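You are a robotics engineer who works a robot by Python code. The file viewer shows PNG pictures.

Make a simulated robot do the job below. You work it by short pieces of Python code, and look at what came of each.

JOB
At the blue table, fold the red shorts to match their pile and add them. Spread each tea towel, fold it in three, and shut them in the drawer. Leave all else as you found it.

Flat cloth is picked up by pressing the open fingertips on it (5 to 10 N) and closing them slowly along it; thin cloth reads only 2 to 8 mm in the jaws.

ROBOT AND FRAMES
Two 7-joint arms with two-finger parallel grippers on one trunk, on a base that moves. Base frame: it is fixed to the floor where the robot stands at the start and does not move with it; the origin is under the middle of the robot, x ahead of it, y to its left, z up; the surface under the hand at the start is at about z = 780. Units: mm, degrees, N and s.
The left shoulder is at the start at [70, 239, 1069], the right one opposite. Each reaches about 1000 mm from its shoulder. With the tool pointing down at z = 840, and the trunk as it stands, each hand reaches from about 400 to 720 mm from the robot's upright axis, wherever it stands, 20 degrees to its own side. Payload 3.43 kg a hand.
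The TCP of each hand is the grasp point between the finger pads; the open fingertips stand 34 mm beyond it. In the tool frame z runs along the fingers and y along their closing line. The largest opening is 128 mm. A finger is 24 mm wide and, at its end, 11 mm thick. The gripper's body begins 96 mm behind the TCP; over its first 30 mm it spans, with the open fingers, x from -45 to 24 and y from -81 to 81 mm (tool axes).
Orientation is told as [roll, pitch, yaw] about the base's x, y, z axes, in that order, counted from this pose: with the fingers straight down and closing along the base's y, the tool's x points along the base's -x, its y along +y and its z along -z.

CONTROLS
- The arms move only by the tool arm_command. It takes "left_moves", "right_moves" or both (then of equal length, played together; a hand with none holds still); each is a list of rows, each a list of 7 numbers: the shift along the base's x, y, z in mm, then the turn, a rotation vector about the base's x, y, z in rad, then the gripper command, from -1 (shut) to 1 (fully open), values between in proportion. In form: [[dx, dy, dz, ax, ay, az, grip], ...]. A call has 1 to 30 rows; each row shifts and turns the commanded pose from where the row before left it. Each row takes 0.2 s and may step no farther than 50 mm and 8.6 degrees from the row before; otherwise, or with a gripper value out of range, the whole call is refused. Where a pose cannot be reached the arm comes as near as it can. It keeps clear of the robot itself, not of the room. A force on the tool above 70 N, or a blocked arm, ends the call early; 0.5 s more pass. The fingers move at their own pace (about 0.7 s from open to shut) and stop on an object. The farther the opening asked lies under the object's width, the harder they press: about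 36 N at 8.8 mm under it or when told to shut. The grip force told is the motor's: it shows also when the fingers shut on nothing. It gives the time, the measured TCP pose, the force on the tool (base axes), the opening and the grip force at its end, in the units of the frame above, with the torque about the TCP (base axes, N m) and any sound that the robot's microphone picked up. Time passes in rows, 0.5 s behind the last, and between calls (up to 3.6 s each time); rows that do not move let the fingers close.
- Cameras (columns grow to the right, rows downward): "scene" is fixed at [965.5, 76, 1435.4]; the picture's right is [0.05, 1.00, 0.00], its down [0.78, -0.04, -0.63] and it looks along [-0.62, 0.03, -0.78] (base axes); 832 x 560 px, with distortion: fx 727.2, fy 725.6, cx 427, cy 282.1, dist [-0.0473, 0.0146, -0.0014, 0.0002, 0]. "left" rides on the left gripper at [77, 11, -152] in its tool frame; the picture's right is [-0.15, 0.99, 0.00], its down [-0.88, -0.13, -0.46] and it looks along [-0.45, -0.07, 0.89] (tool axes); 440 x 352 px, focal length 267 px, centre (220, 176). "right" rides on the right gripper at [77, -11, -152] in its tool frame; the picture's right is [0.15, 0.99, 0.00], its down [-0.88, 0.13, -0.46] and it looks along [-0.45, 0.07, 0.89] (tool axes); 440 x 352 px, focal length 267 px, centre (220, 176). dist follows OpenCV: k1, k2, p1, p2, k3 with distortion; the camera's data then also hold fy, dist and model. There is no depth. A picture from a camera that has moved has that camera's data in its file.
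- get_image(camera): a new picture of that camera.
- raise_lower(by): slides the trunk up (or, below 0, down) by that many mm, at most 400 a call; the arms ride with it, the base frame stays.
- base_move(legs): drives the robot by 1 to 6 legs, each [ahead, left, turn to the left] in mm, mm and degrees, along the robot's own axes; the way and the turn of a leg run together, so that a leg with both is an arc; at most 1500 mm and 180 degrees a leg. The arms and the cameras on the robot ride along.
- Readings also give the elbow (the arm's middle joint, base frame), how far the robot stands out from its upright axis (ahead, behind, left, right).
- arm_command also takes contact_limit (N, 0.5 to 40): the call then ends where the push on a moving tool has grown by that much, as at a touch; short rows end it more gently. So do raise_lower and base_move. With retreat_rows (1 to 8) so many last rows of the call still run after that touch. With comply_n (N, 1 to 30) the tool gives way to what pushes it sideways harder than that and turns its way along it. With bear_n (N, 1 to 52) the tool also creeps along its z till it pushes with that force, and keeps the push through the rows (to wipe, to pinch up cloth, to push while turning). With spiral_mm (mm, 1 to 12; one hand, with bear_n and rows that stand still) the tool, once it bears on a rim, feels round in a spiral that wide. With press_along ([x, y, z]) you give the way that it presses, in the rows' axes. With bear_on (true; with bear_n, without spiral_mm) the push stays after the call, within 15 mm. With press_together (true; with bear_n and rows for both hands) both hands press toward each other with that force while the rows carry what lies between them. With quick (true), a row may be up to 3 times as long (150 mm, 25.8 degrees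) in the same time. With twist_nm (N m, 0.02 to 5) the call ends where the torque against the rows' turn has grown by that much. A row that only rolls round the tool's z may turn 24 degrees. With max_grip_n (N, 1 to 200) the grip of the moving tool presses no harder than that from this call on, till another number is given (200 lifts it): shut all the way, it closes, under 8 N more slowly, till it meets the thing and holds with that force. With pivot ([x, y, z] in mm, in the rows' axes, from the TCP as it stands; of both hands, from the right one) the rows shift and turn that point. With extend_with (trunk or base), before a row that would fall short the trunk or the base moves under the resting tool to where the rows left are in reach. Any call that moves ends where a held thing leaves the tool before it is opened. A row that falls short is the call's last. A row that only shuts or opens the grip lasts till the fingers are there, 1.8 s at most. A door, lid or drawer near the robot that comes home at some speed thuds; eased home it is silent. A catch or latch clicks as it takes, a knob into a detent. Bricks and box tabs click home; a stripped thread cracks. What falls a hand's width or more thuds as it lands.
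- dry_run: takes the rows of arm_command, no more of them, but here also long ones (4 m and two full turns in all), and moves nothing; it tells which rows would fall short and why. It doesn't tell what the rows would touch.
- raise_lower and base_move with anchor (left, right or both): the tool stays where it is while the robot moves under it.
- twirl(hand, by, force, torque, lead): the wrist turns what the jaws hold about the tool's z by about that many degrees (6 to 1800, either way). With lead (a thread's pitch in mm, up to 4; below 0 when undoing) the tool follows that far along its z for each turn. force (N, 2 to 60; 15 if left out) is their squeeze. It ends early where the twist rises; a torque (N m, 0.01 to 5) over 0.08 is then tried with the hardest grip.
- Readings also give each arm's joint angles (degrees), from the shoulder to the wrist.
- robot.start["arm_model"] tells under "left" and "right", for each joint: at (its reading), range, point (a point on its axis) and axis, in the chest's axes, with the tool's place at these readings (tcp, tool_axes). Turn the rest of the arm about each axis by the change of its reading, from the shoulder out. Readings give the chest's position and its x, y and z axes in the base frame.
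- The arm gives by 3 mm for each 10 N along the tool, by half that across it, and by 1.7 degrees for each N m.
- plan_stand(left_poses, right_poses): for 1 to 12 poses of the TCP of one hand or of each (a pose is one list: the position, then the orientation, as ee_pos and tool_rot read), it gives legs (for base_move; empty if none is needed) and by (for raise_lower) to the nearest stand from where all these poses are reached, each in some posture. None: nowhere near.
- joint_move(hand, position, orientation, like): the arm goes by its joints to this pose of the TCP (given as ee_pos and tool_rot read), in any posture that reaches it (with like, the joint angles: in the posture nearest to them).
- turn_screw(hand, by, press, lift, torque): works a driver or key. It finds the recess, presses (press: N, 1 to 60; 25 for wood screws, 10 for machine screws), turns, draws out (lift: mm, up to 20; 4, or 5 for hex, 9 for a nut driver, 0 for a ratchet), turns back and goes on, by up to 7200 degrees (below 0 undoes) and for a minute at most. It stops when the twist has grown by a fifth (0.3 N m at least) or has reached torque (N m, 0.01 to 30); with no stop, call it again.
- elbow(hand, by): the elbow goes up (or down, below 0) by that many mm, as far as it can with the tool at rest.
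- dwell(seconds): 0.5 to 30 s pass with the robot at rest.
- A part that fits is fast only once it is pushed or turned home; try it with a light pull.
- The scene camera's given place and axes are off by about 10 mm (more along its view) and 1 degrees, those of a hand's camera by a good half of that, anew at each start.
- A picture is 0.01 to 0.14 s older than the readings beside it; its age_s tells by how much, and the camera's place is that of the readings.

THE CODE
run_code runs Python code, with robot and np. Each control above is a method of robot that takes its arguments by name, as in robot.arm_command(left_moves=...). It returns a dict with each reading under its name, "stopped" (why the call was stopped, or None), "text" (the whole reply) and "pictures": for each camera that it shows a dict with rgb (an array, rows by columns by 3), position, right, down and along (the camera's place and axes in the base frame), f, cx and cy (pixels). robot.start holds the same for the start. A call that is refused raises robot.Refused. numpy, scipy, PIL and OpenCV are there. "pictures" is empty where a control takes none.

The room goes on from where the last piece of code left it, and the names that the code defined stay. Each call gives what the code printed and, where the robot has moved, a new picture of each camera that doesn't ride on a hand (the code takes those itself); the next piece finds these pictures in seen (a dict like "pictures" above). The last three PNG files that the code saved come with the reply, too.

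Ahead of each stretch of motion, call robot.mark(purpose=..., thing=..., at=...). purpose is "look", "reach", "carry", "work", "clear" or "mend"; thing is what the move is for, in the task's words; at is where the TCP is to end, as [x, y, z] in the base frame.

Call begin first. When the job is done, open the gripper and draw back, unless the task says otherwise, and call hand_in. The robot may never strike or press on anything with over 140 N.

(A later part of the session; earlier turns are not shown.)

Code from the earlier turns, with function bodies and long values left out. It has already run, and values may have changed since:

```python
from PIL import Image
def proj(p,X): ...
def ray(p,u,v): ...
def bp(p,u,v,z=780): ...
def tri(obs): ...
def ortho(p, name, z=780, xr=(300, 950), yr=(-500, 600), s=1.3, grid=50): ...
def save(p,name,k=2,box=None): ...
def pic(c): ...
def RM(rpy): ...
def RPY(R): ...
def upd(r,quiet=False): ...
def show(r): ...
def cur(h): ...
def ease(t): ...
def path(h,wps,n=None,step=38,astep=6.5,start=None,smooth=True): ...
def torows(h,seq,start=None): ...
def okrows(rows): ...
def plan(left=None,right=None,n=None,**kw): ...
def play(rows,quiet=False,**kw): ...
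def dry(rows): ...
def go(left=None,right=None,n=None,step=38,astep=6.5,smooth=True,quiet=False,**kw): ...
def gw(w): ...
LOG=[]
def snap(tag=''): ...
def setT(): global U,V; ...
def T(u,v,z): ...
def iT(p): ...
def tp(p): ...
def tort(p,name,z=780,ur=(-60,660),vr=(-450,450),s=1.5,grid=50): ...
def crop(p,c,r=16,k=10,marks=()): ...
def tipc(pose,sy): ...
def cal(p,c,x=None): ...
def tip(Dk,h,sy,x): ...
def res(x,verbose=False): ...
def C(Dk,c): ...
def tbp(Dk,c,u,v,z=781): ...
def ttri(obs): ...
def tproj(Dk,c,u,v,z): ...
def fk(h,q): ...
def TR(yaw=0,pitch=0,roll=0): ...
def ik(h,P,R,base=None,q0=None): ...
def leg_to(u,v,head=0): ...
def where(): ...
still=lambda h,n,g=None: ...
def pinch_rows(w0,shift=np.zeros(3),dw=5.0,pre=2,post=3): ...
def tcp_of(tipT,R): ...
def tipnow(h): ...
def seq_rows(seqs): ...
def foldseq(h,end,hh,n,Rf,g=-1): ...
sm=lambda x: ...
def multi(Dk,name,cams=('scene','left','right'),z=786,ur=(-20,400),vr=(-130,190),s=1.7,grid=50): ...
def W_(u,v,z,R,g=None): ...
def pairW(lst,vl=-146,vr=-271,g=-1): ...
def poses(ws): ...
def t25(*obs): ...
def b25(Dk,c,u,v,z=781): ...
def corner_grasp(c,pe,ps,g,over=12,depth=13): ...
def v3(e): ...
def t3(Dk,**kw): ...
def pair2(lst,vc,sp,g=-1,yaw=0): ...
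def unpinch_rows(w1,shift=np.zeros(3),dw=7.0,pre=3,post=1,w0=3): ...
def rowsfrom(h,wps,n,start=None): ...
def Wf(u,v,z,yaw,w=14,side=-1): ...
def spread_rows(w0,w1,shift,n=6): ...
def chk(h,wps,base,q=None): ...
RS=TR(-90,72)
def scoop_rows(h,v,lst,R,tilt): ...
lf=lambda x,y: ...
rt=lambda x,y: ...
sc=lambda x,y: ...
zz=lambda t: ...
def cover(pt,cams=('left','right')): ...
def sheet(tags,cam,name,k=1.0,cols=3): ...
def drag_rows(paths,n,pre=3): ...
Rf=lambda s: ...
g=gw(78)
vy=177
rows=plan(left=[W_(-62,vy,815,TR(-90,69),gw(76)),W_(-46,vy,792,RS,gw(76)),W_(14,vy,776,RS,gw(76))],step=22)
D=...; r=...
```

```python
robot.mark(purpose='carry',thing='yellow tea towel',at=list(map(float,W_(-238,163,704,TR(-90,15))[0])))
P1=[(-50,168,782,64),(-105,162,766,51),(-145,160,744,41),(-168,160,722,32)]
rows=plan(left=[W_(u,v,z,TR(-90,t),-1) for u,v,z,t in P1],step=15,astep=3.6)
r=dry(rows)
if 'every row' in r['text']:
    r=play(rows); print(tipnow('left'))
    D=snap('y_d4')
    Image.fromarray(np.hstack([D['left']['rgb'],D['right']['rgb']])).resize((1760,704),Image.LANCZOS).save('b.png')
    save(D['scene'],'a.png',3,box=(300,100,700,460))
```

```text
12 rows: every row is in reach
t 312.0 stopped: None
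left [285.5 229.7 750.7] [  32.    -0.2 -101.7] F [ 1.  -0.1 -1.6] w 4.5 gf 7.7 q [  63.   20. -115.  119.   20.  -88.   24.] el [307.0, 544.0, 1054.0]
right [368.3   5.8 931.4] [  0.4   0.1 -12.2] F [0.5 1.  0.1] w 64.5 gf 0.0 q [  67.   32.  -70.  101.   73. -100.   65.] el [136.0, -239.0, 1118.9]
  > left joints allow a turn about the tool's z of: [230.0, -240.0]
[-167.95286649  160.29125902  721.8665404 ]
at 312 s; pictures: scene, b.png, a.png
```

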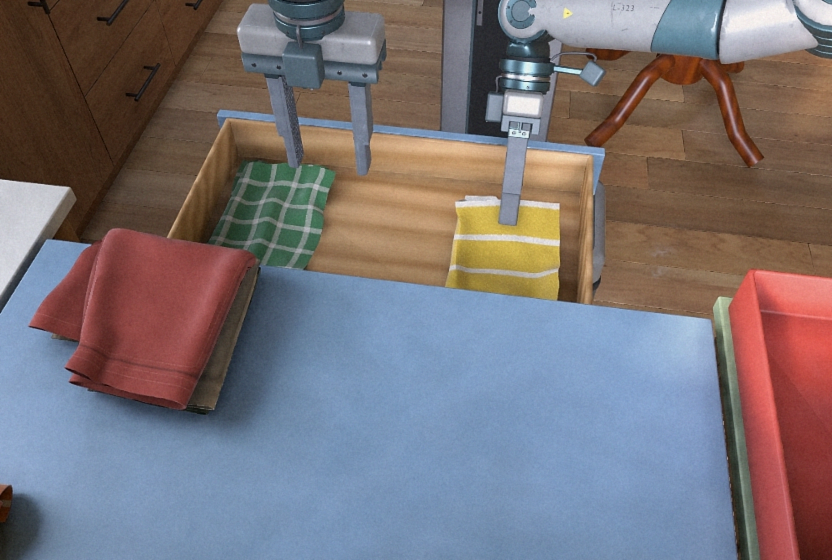

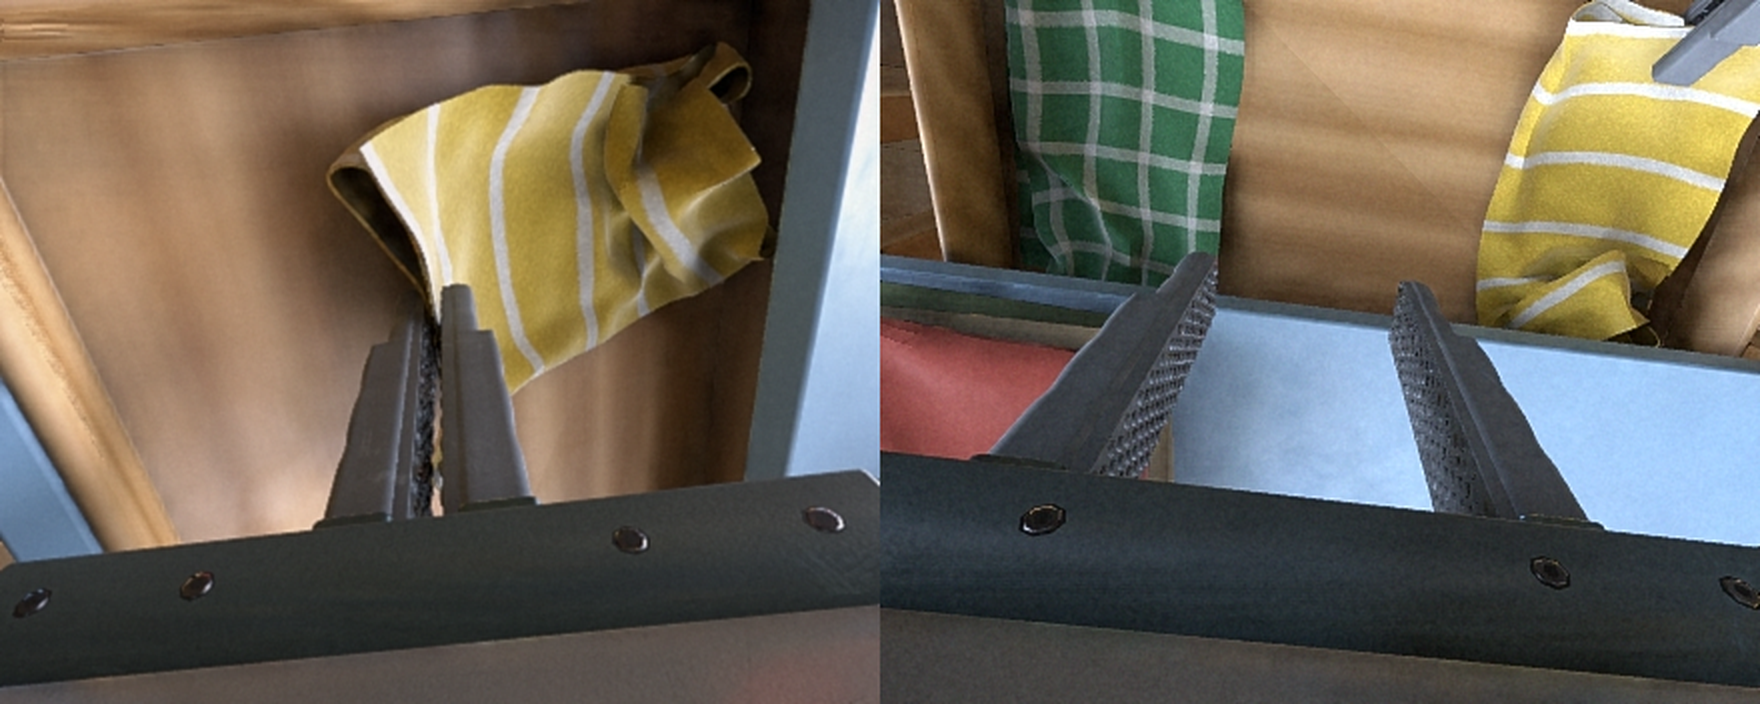

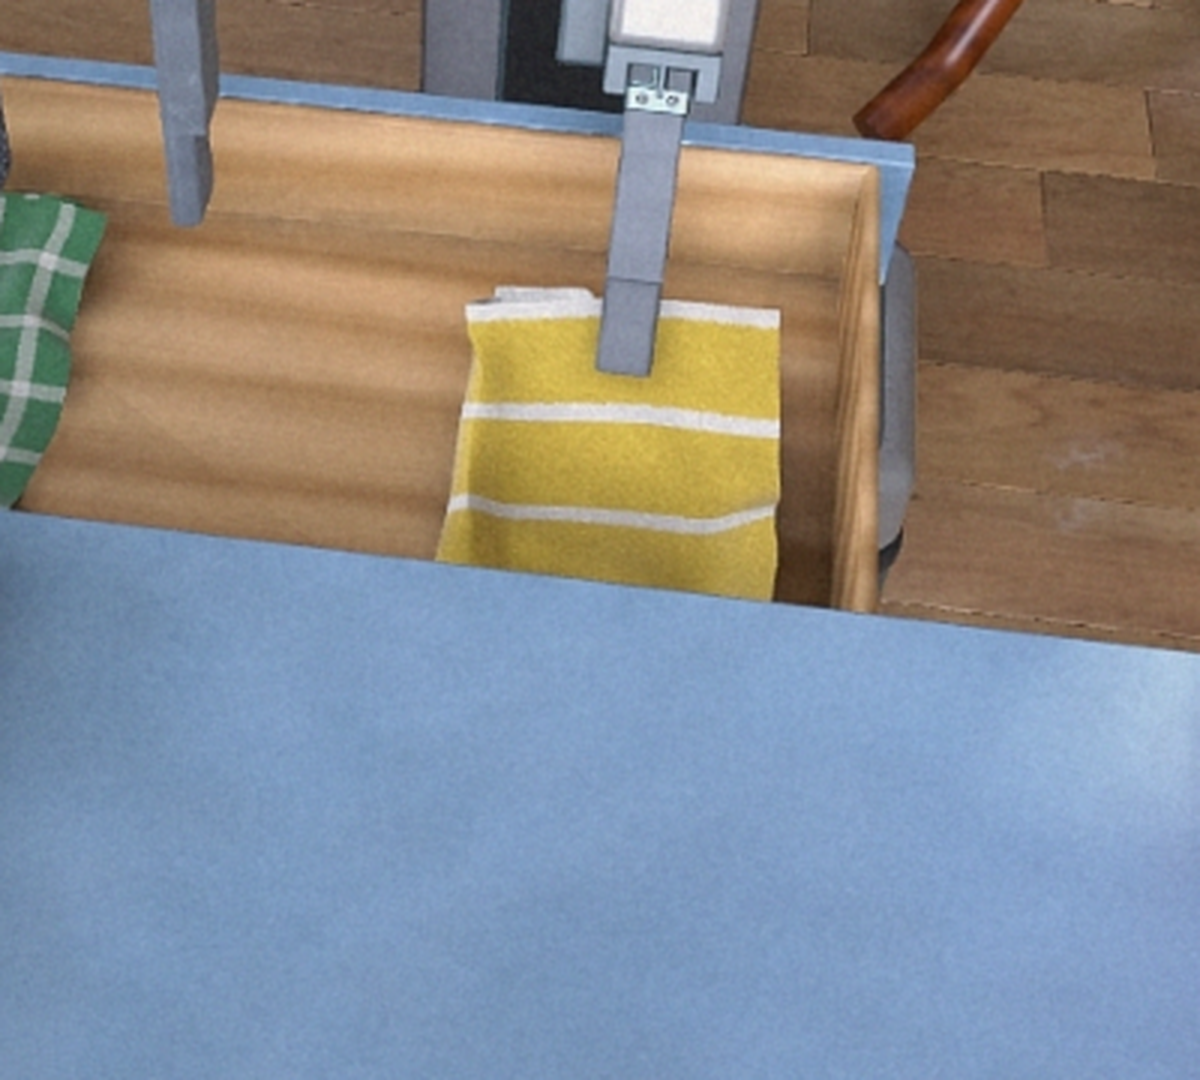

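```python
P2=[(-205,163,712,23),(-240,165,703,15)]
rows=plan(left=[W_(u,v,z,TR(-90,t),-1) for u,v,z,t in P2],step=14,astep=3.6)
r=dry(rows)
if 'every row' in r['text']:
    r=play(rows); print(tipnow('left'))
    D=snap('y_d5')
    Image.fromarray(np.hstack([D['left']['rgb'],D['right']['rgb']])).resize((1760,704),Image.LANCZOS).save('b.png')
    save(D['right'],'a.png',6,box=(280,0,440,190))
    multi(D,'c.png',z=695,ur=(-300,80),vr=(50,290),s=2.3)
```

```text
5 rows: every row is in reach
t 314.2 stopped: None
left [225.3 246.8 736. ] [  14.9    0.  -101.8] F [ 0.6  0.1 -0.8] w 4.5 gf 7.5 q [  62.   22. -112.  121.   36.  -84.   21.] el [305.0, 555.0, 1052.0]
right [368.3   5.8 931.4] [  0.4   0.1 -12.2] F [0.3 1.1 0.3] w 64.5 gf 0.0 q [  68.   32.  -70.  101.   73. -100.   65.] el [136.0, -239.0, 1118.9]
  > left joints allow a turn about the tool's z of: [220.0, -240.0]
[-239.64449577  164.91356351  703.1432133 ]
at 314 s; pictures: scene, b.png, a.png, c.png
```

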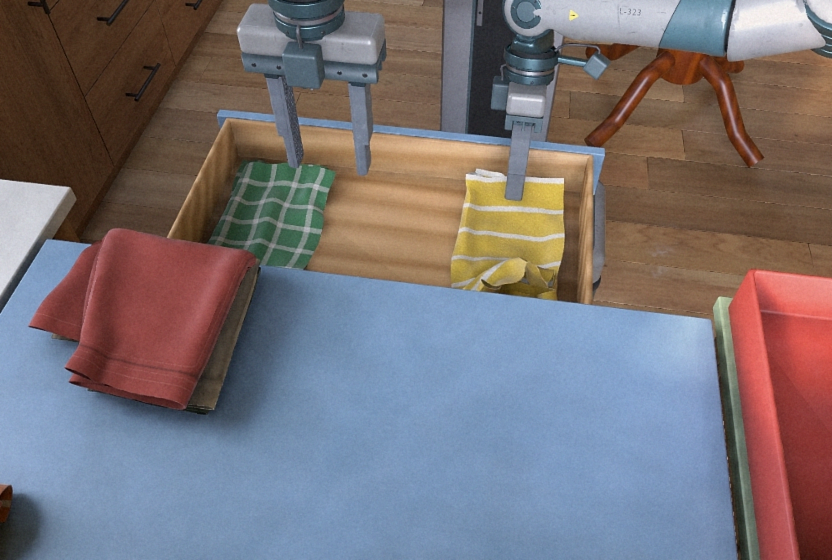

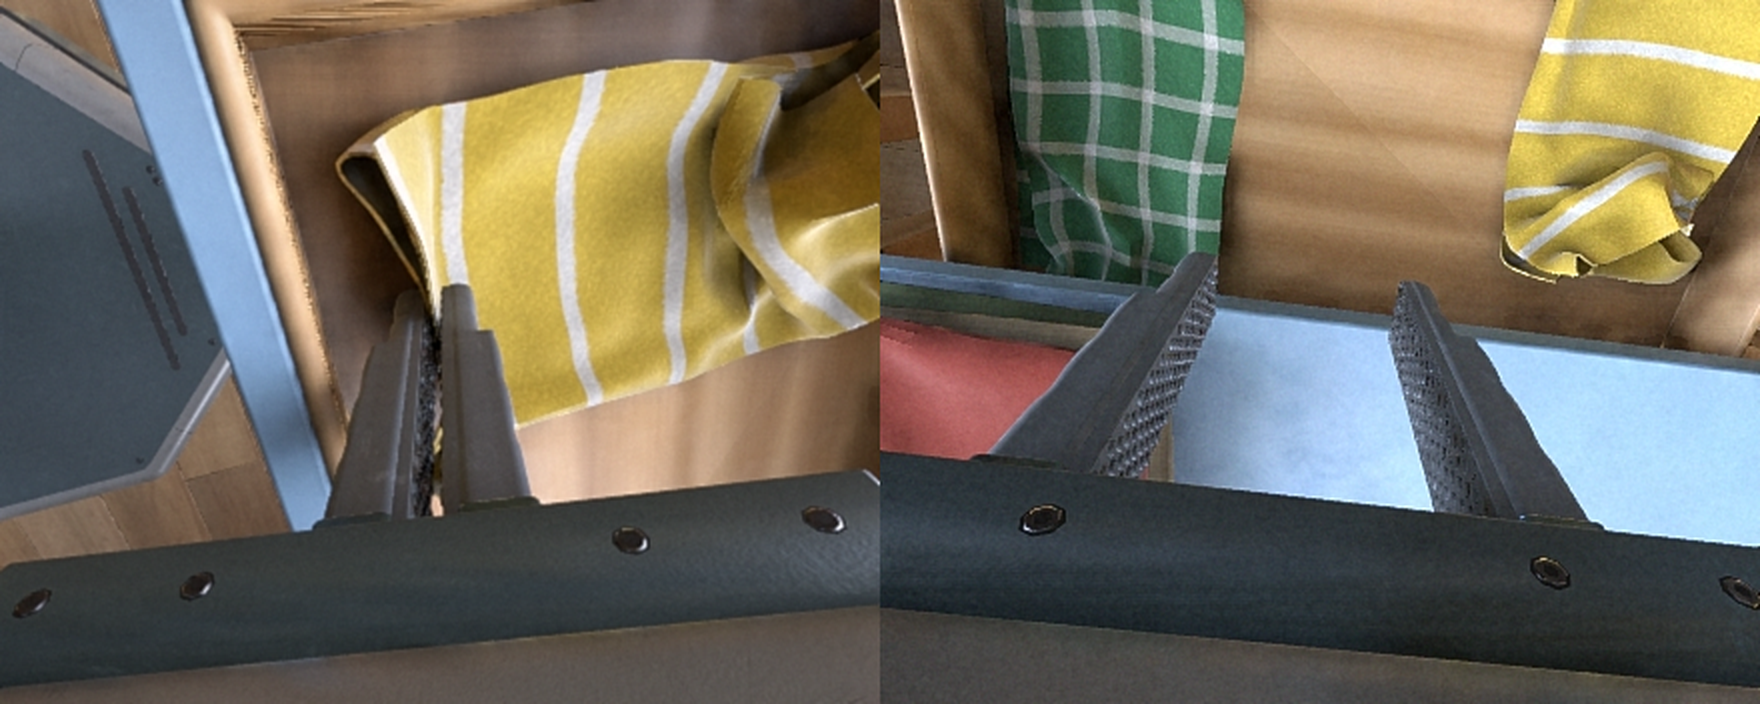

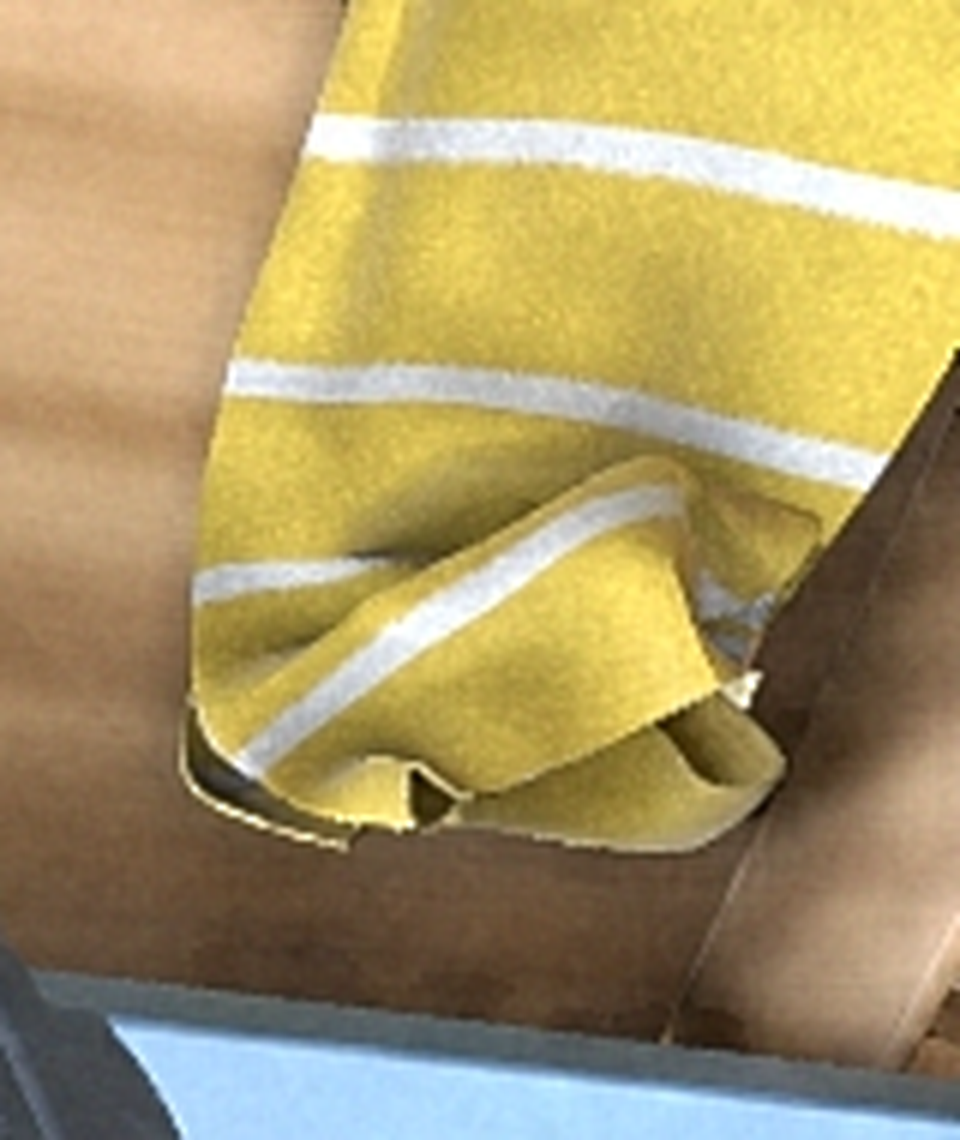

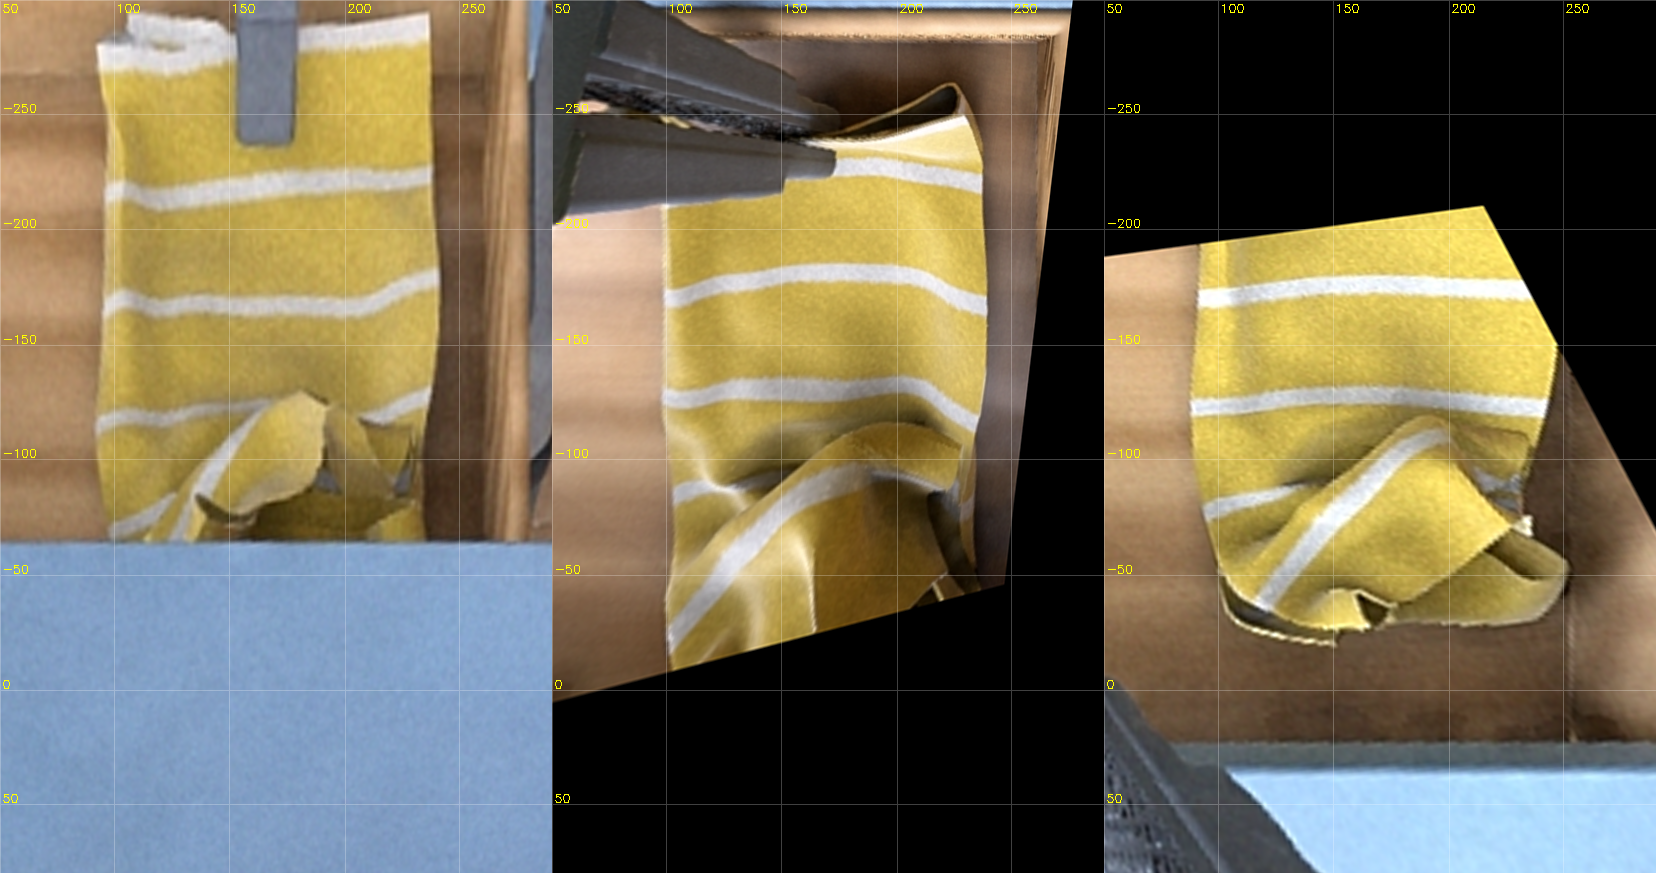

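```python
vs=167; g=gw(64)
robot.mark(purpose='mend',thing='yellow tea towel',at=list(map(float,W_(10,vs,697,TR(0,34))[0])))
A_=[W_(-90,vs-138,850,TR(0,-10),g),W_(-135,vs-23,775,TR(0,-20),g),W_(-148,vs,725,TR(0,-20),g),W_(-147,vs,698,TR(0,-20),g)]
B_=[W_(u,vs,zz(t),TR(0,t),g) for u,t in [(-134,-15),(-100,-6),(-60,6),(-25,20),(10,34)]]
s1=path('right',A_,step=30); s2=path('right',B_,step=12,astep=4,start=s1[-1])
rows=seq_rows({'right':s1+s2}); print(len(s1),len(s2))
r=dry(rows)
if 'every row' in r['text']:
    r=play(rows); print(tipnow('right'))
    D=snap('y_d6')
    Image.fromarray(np.hstack([D['left']['rgb'],D['right']['rgb']])).resize((1760,704),Image.LANCZOS).save('b.png')
    multi(D,'c.png',cams=('left','right'),z=690,ur=(-200,120),vr=(50,290),s=3.2,grid=25)
```

```text
11 14
25 rows: every row is in reach
t 320.4 stopped: None
left [225.4 247.4 735.9] [  14.8    0.  -101.8] F [ 0.7  0.1 -0.8] w 4.5 gf 7.3 q [  62.   22. -112.  121.   36.  -84.   21.] el [305.0, 554.0, 1052.9]
right [459.7 199.5 725. ] [ -0.1 -33.9 -11.6] F [ 0.5  0.5 -0.2] w 64.5 gf 0.1 q [ 55.   7. -92.  81.  21. -74.  86.] el [168.0, -61.0, 1005.0]
  > right joints allow a turn about the tool's z of: [120.0, -300.0]
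[  9.69804797 166.11868128 696.77962529]
at 320 s; pictures: scene, b.png, c.png
```

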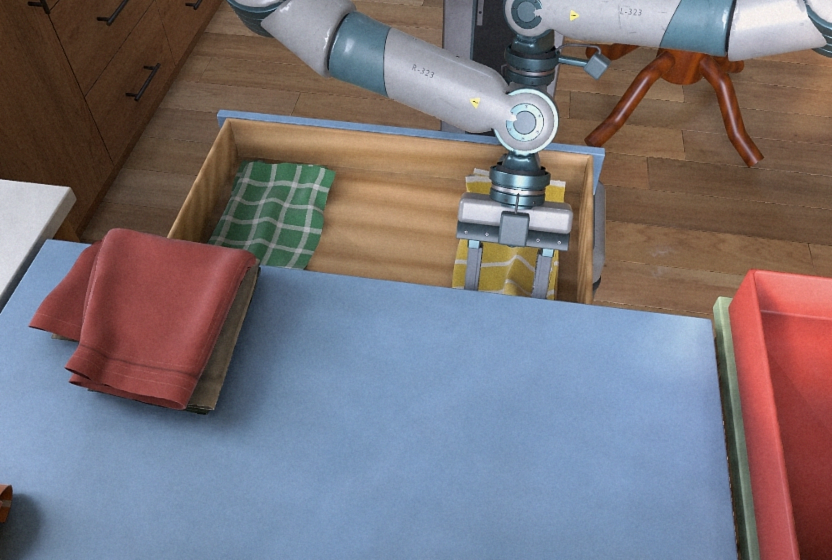

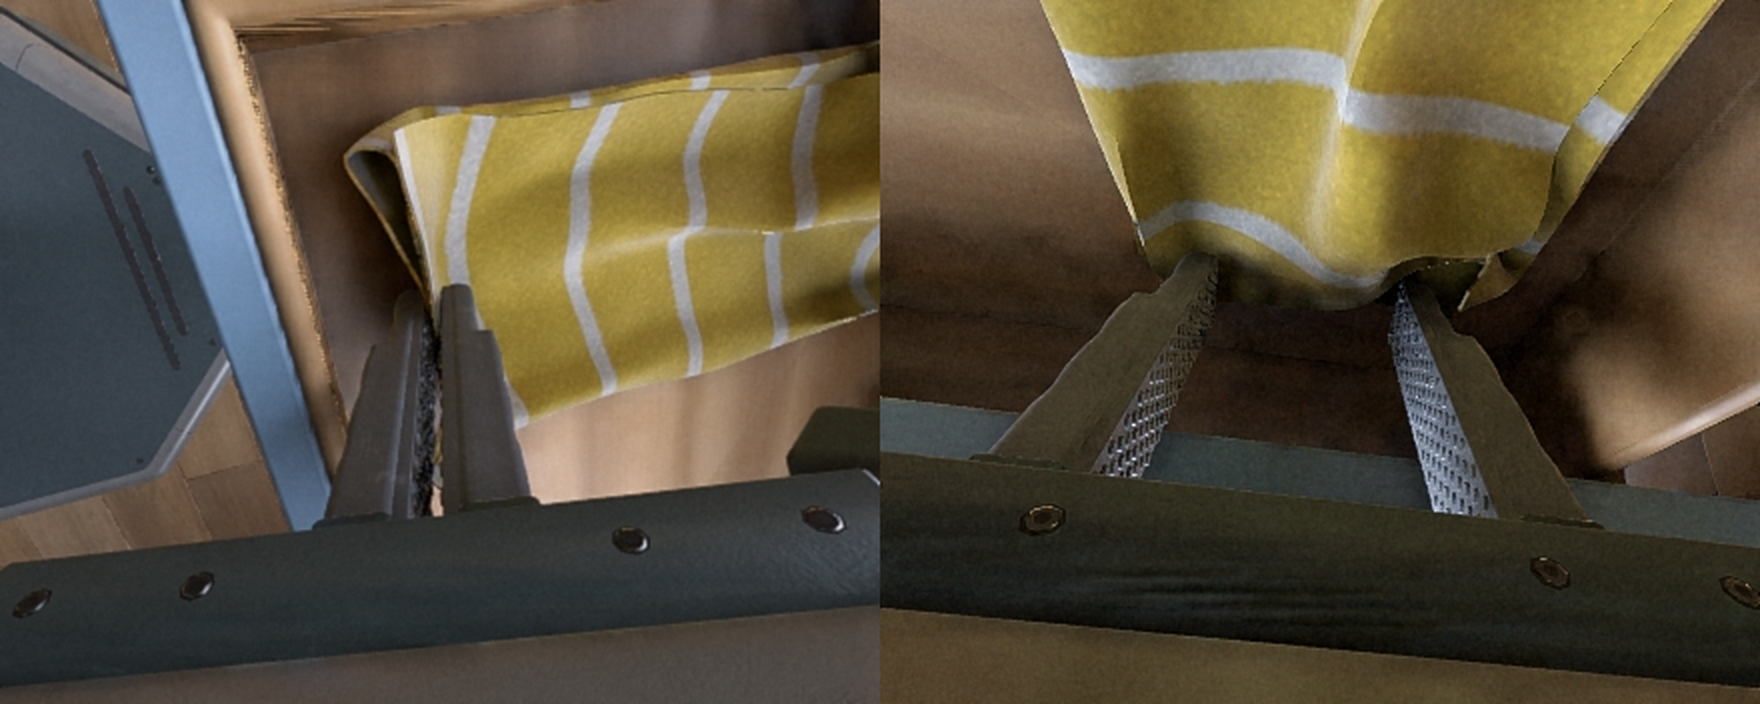

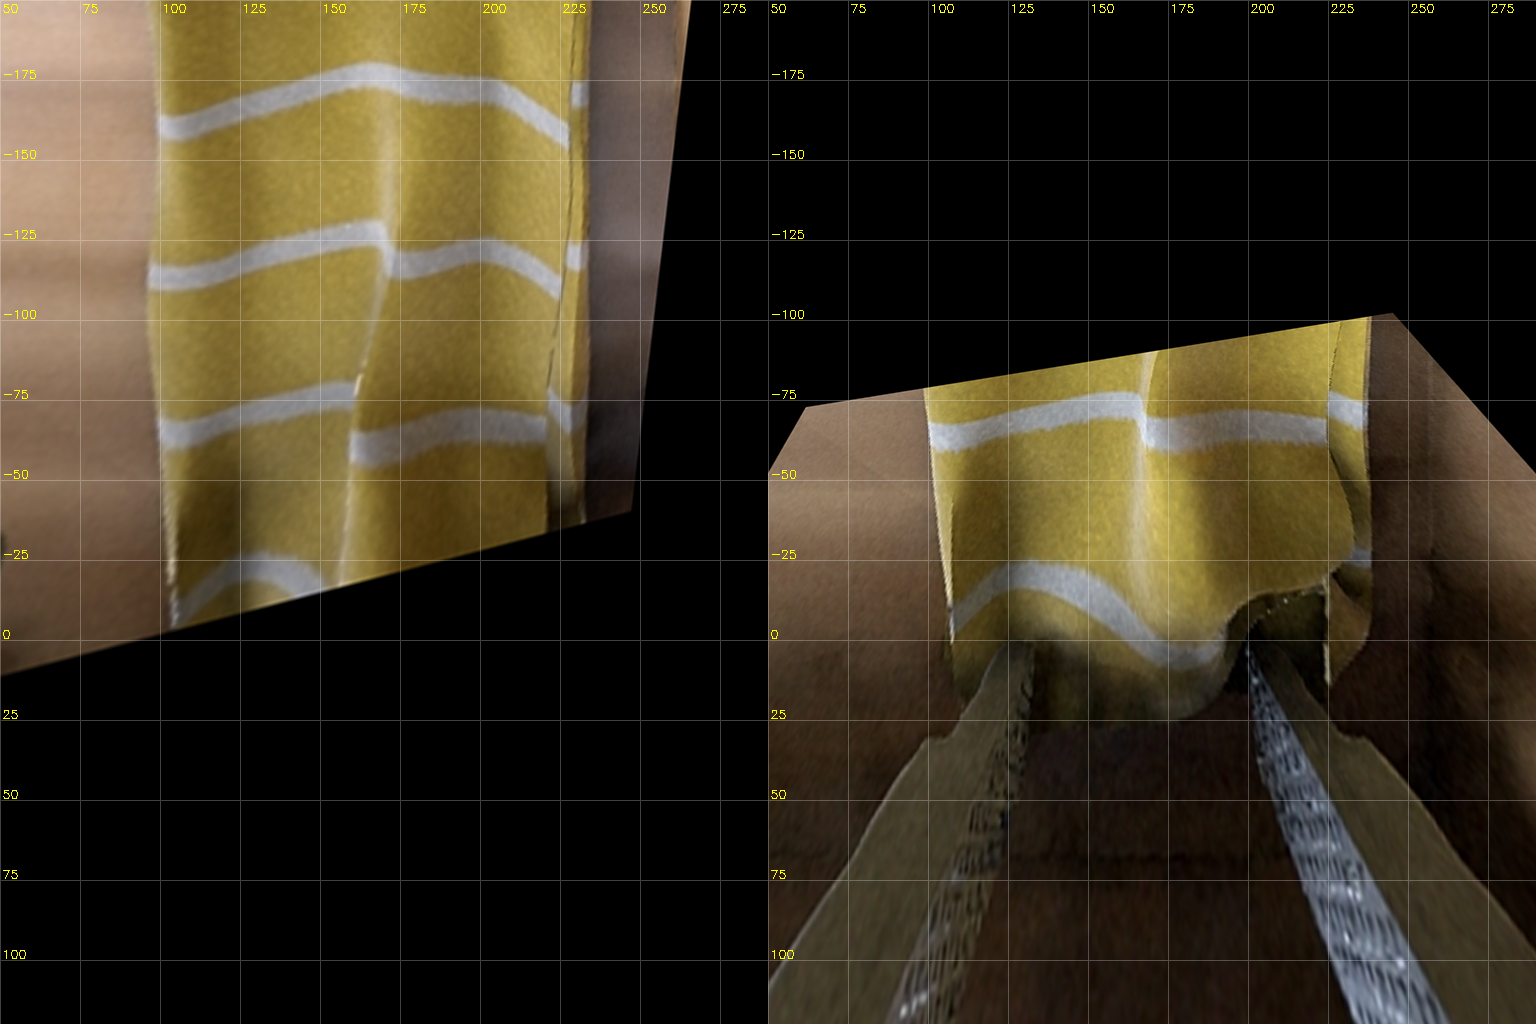

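```python
robot.mark(purpose='clear',thing='yellow tea towel',at=list(map(float,W_(-60,40,880,TR())[0])))
rows=plan(right=[W_(8,166,712,TR(0,34),g),W_(-8,164,735,TR(0,30),g),W_(-28,158,758,TR(0,25),g)],step=16)
r=dry(rows)
if 'every row' in r['text']:
    r=play(rows); print(tipnow('right'))
    D=snap('y_d7')
    Image.fromarray(np.hstack([D['left']['rgb'],D['right']['rgb']])).resize((1760,704),Image.LANCZOS).save('b.png')
    multi(D,'c.png',cams=('left','right'),z=690,ur=(-200,120),vr=(50,290),s=3.2,grid=25)
```

```text
5 rows: every row is in reach
t 321.9 stopped: None
left [225.4 247.4 735.9] [  14.8    0.  -101.8] F [ 0.9  0.3 -0.9] w 4.5 gf 7.2 q [  62.   22. -112.  121.   36.  -84.   21.] el [305.0, 555.0, 1052.0]
right [425.  197.8 788.6] [  0.2 -25.4 -11.6] F [ 1.   0.1 -0.5] w 64.5 gf 0.1 q [ 59.  10. -88.  92.  34. -84.  83.] el [180.0, -88.0, 1033.0]
  > right joints allow a turn about the tool's z of: [130.0, -290.0]
[-28.31614833 157.58766255 757.88678716]
at 322 s; pictures: scene, b.png, c.png
```

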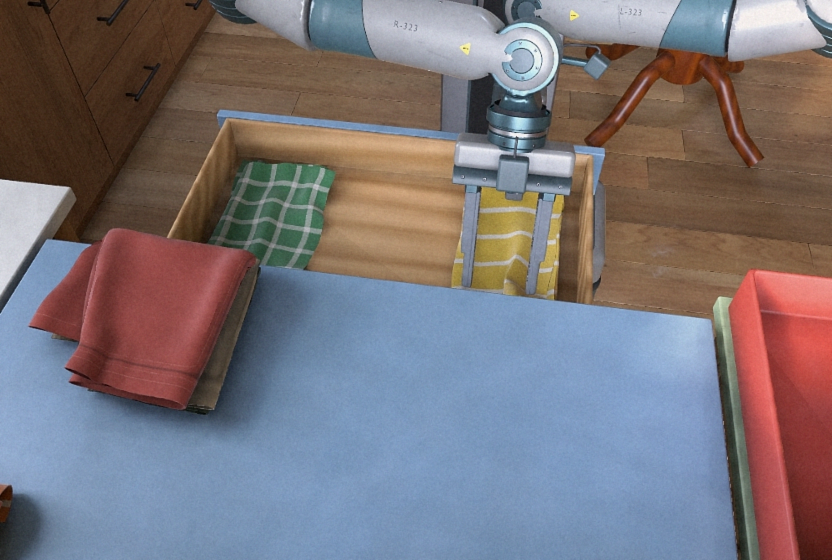

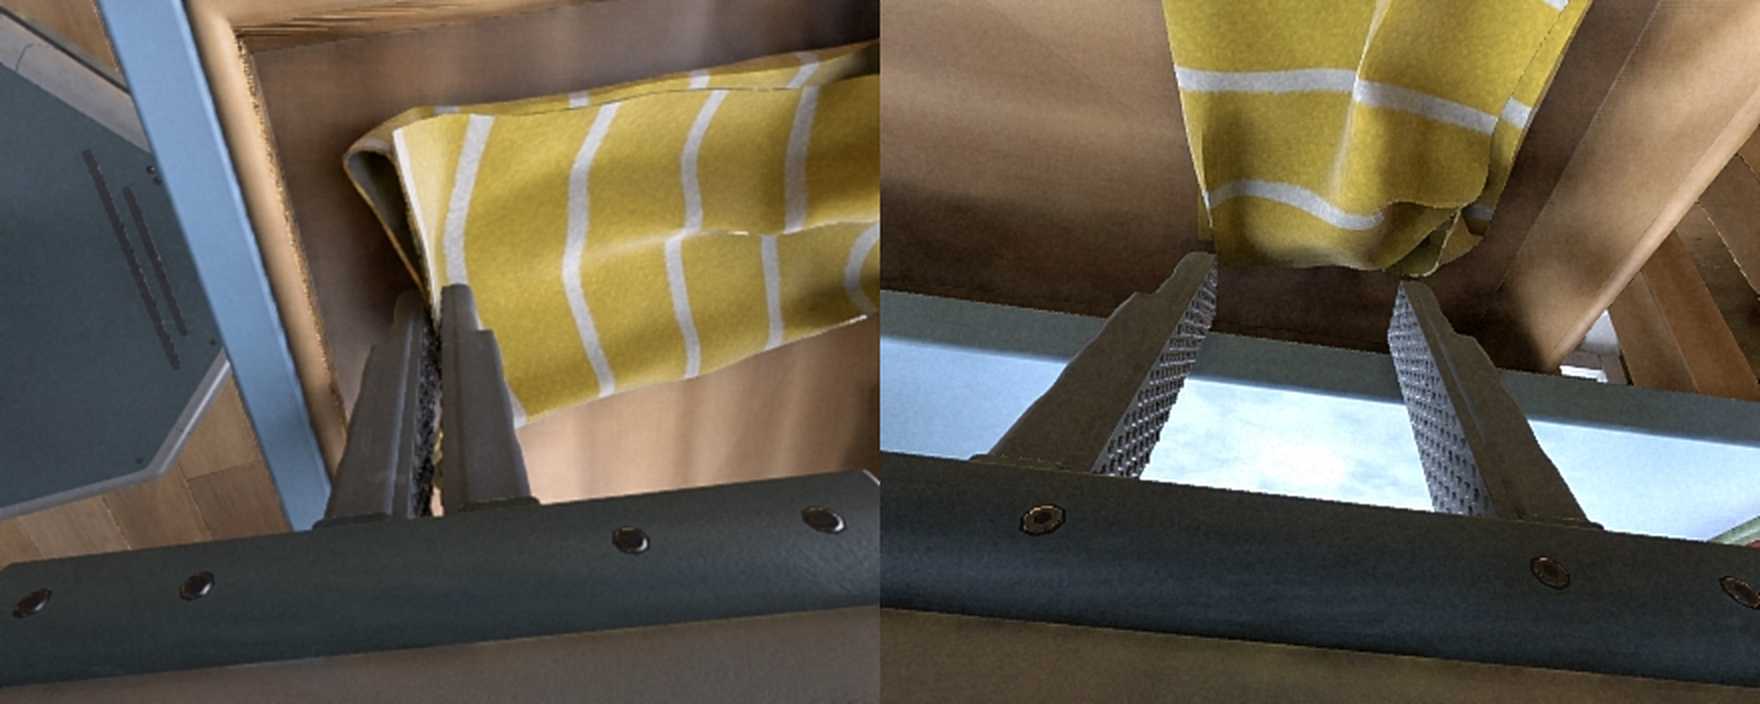

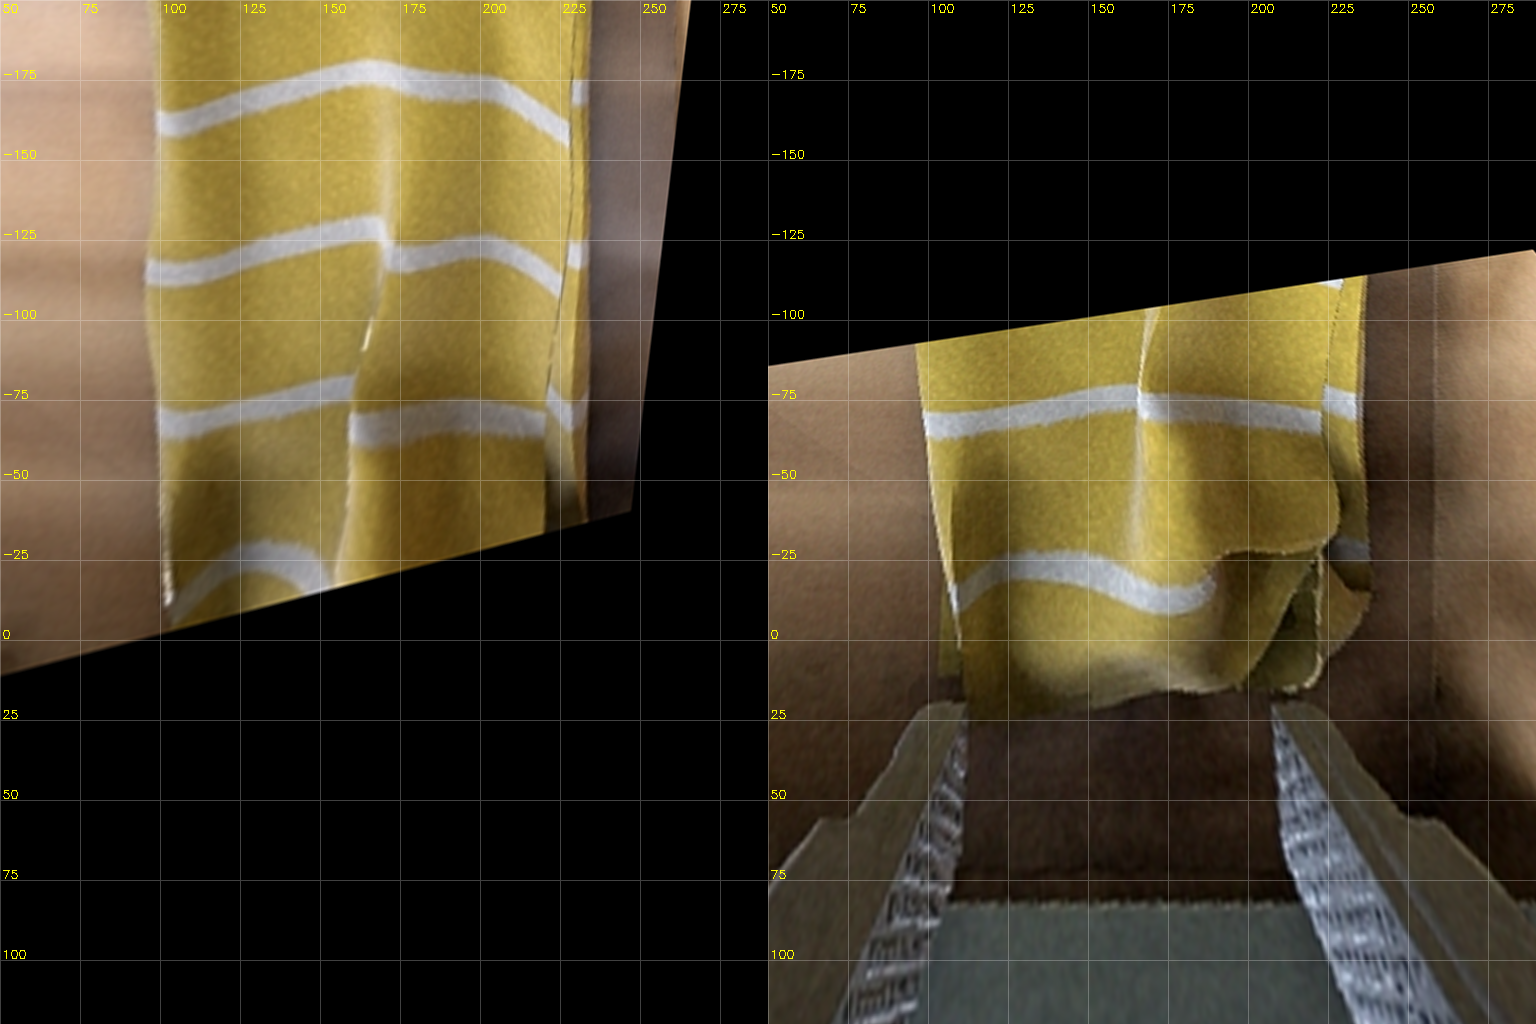

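```python
def zoom(p,box,k,gam=0.6):
    im=np.array(Image.fromarray(p['rgb']).crop(box).resize((int((box[2]-box[0])*k),int((box[3]-box[1])*k)),Image.LANCZOS))
    return (255*(im/255.)**gam).astype(np.uint8)
Image.fromarray(zoom(D['right'],(140,30,350,160),7)).save('a.png')
L={d.get('tag'):d for d in LOG}
Image.fromarray(zoom(L['y_d6']['right'],(110,30,380,180),5.5)).save('b.png')
Image.fromarray(zoom(D['scene'],(430,200,600,310),8,0.8)).save('c.png')
```

```text
at 322 s; pictures: a.png, b.png, c.png
```

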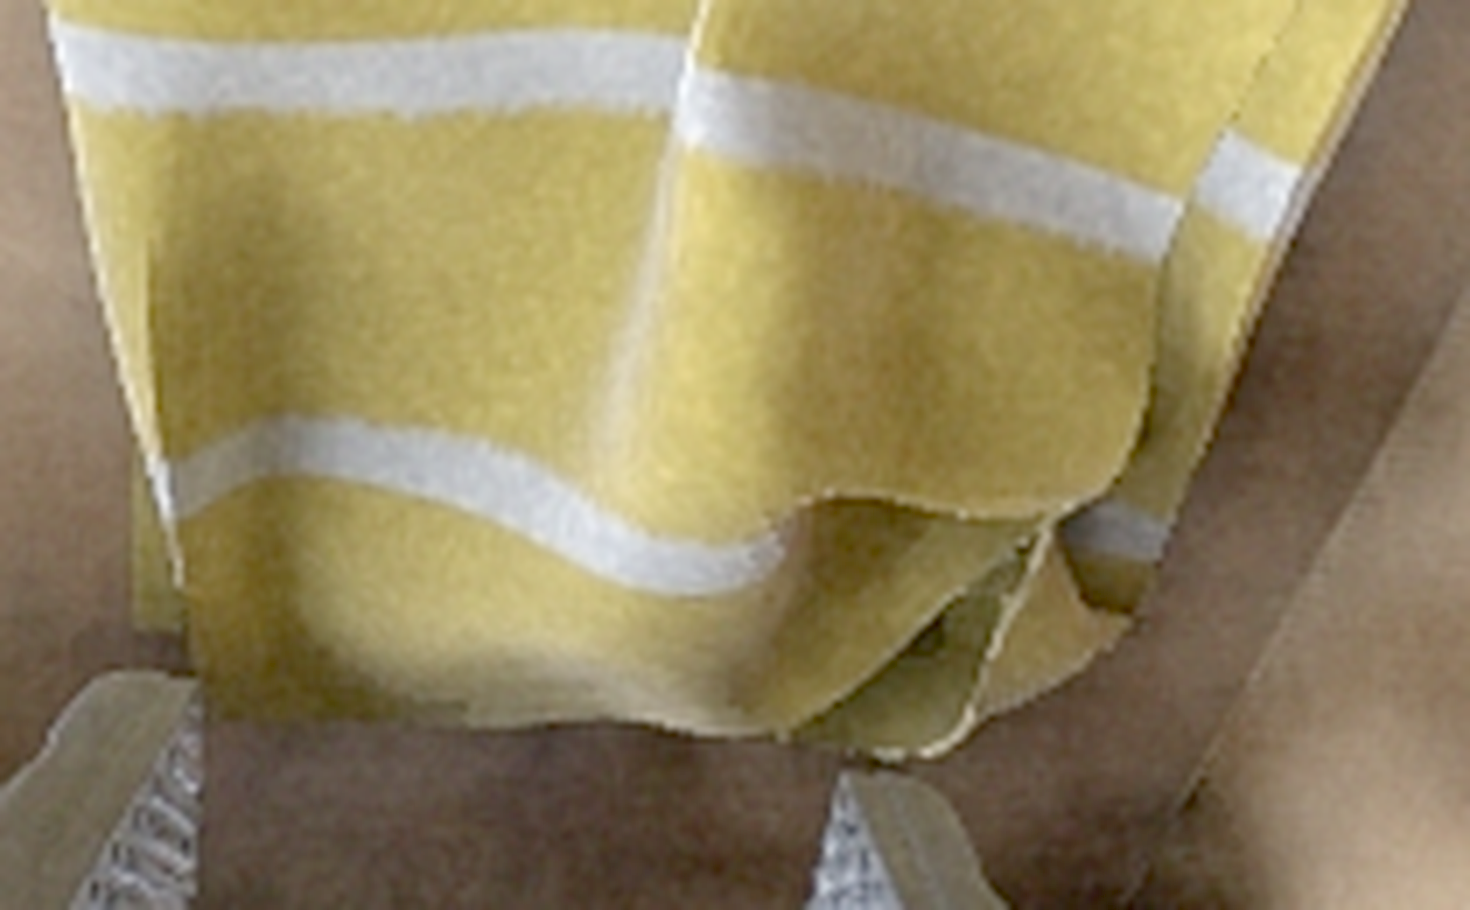

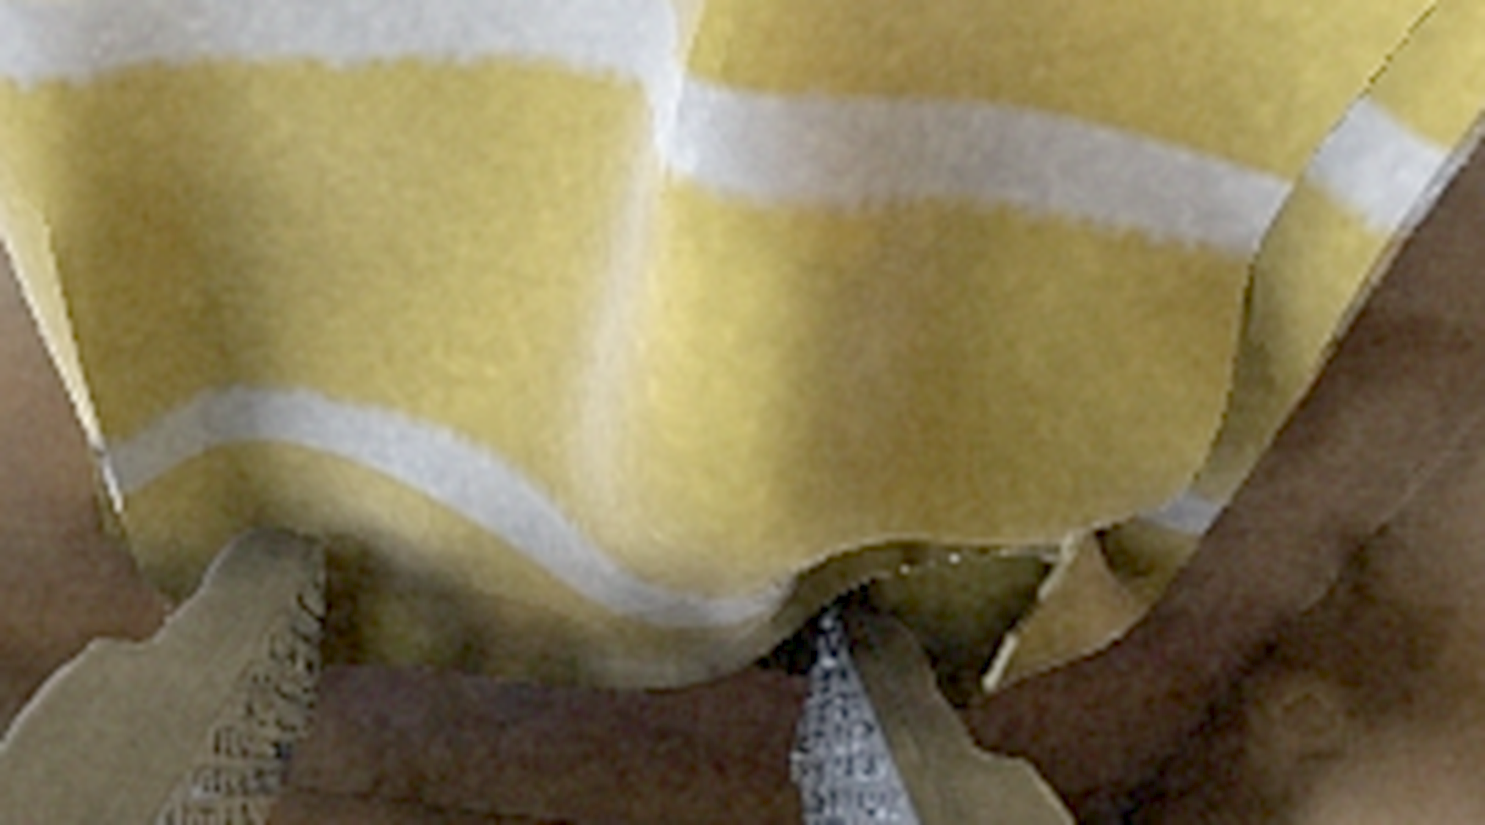

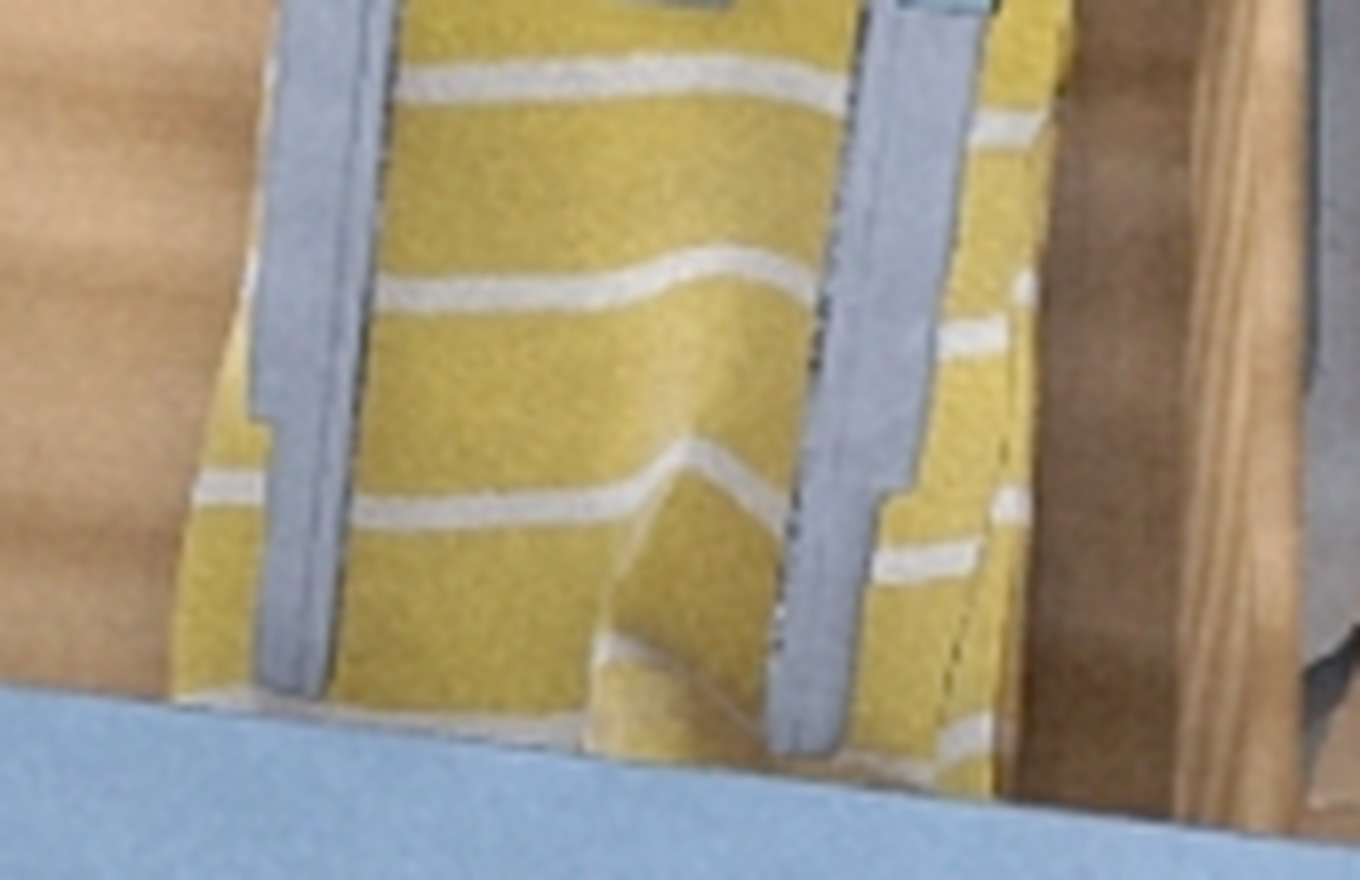

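```python
vs=168; g=gw(92)
robot.mark(purpose='mend',thing='yellow tea towel',at=list(map(float,W_(22,vs,696,TR(0,39))[0])))
z2=lambda t:688.3+12*abs(np.sin(np.radians(t)))
A_=[W_(-68,165,735,TR(0,6),g),W_(-84,vs,703,TR(0,0),g)]
rows=seq_rows({'right':path('right',A_,step=18,astep=5)})
r=dry(rows)
if 'every row' in r['text']:
    r=play(rows,quiet=True); print(tipnow('right'))
    D=snap('y_d8')
    Image.fromarray(zoom(D['right'],(100,60,400,270),5)).save('a.png')
```

```text
6 rows: every row is in reach
[-83.76966219 168.46253944 702.90051785]
at 324 s; pictures: scene, a.png
```

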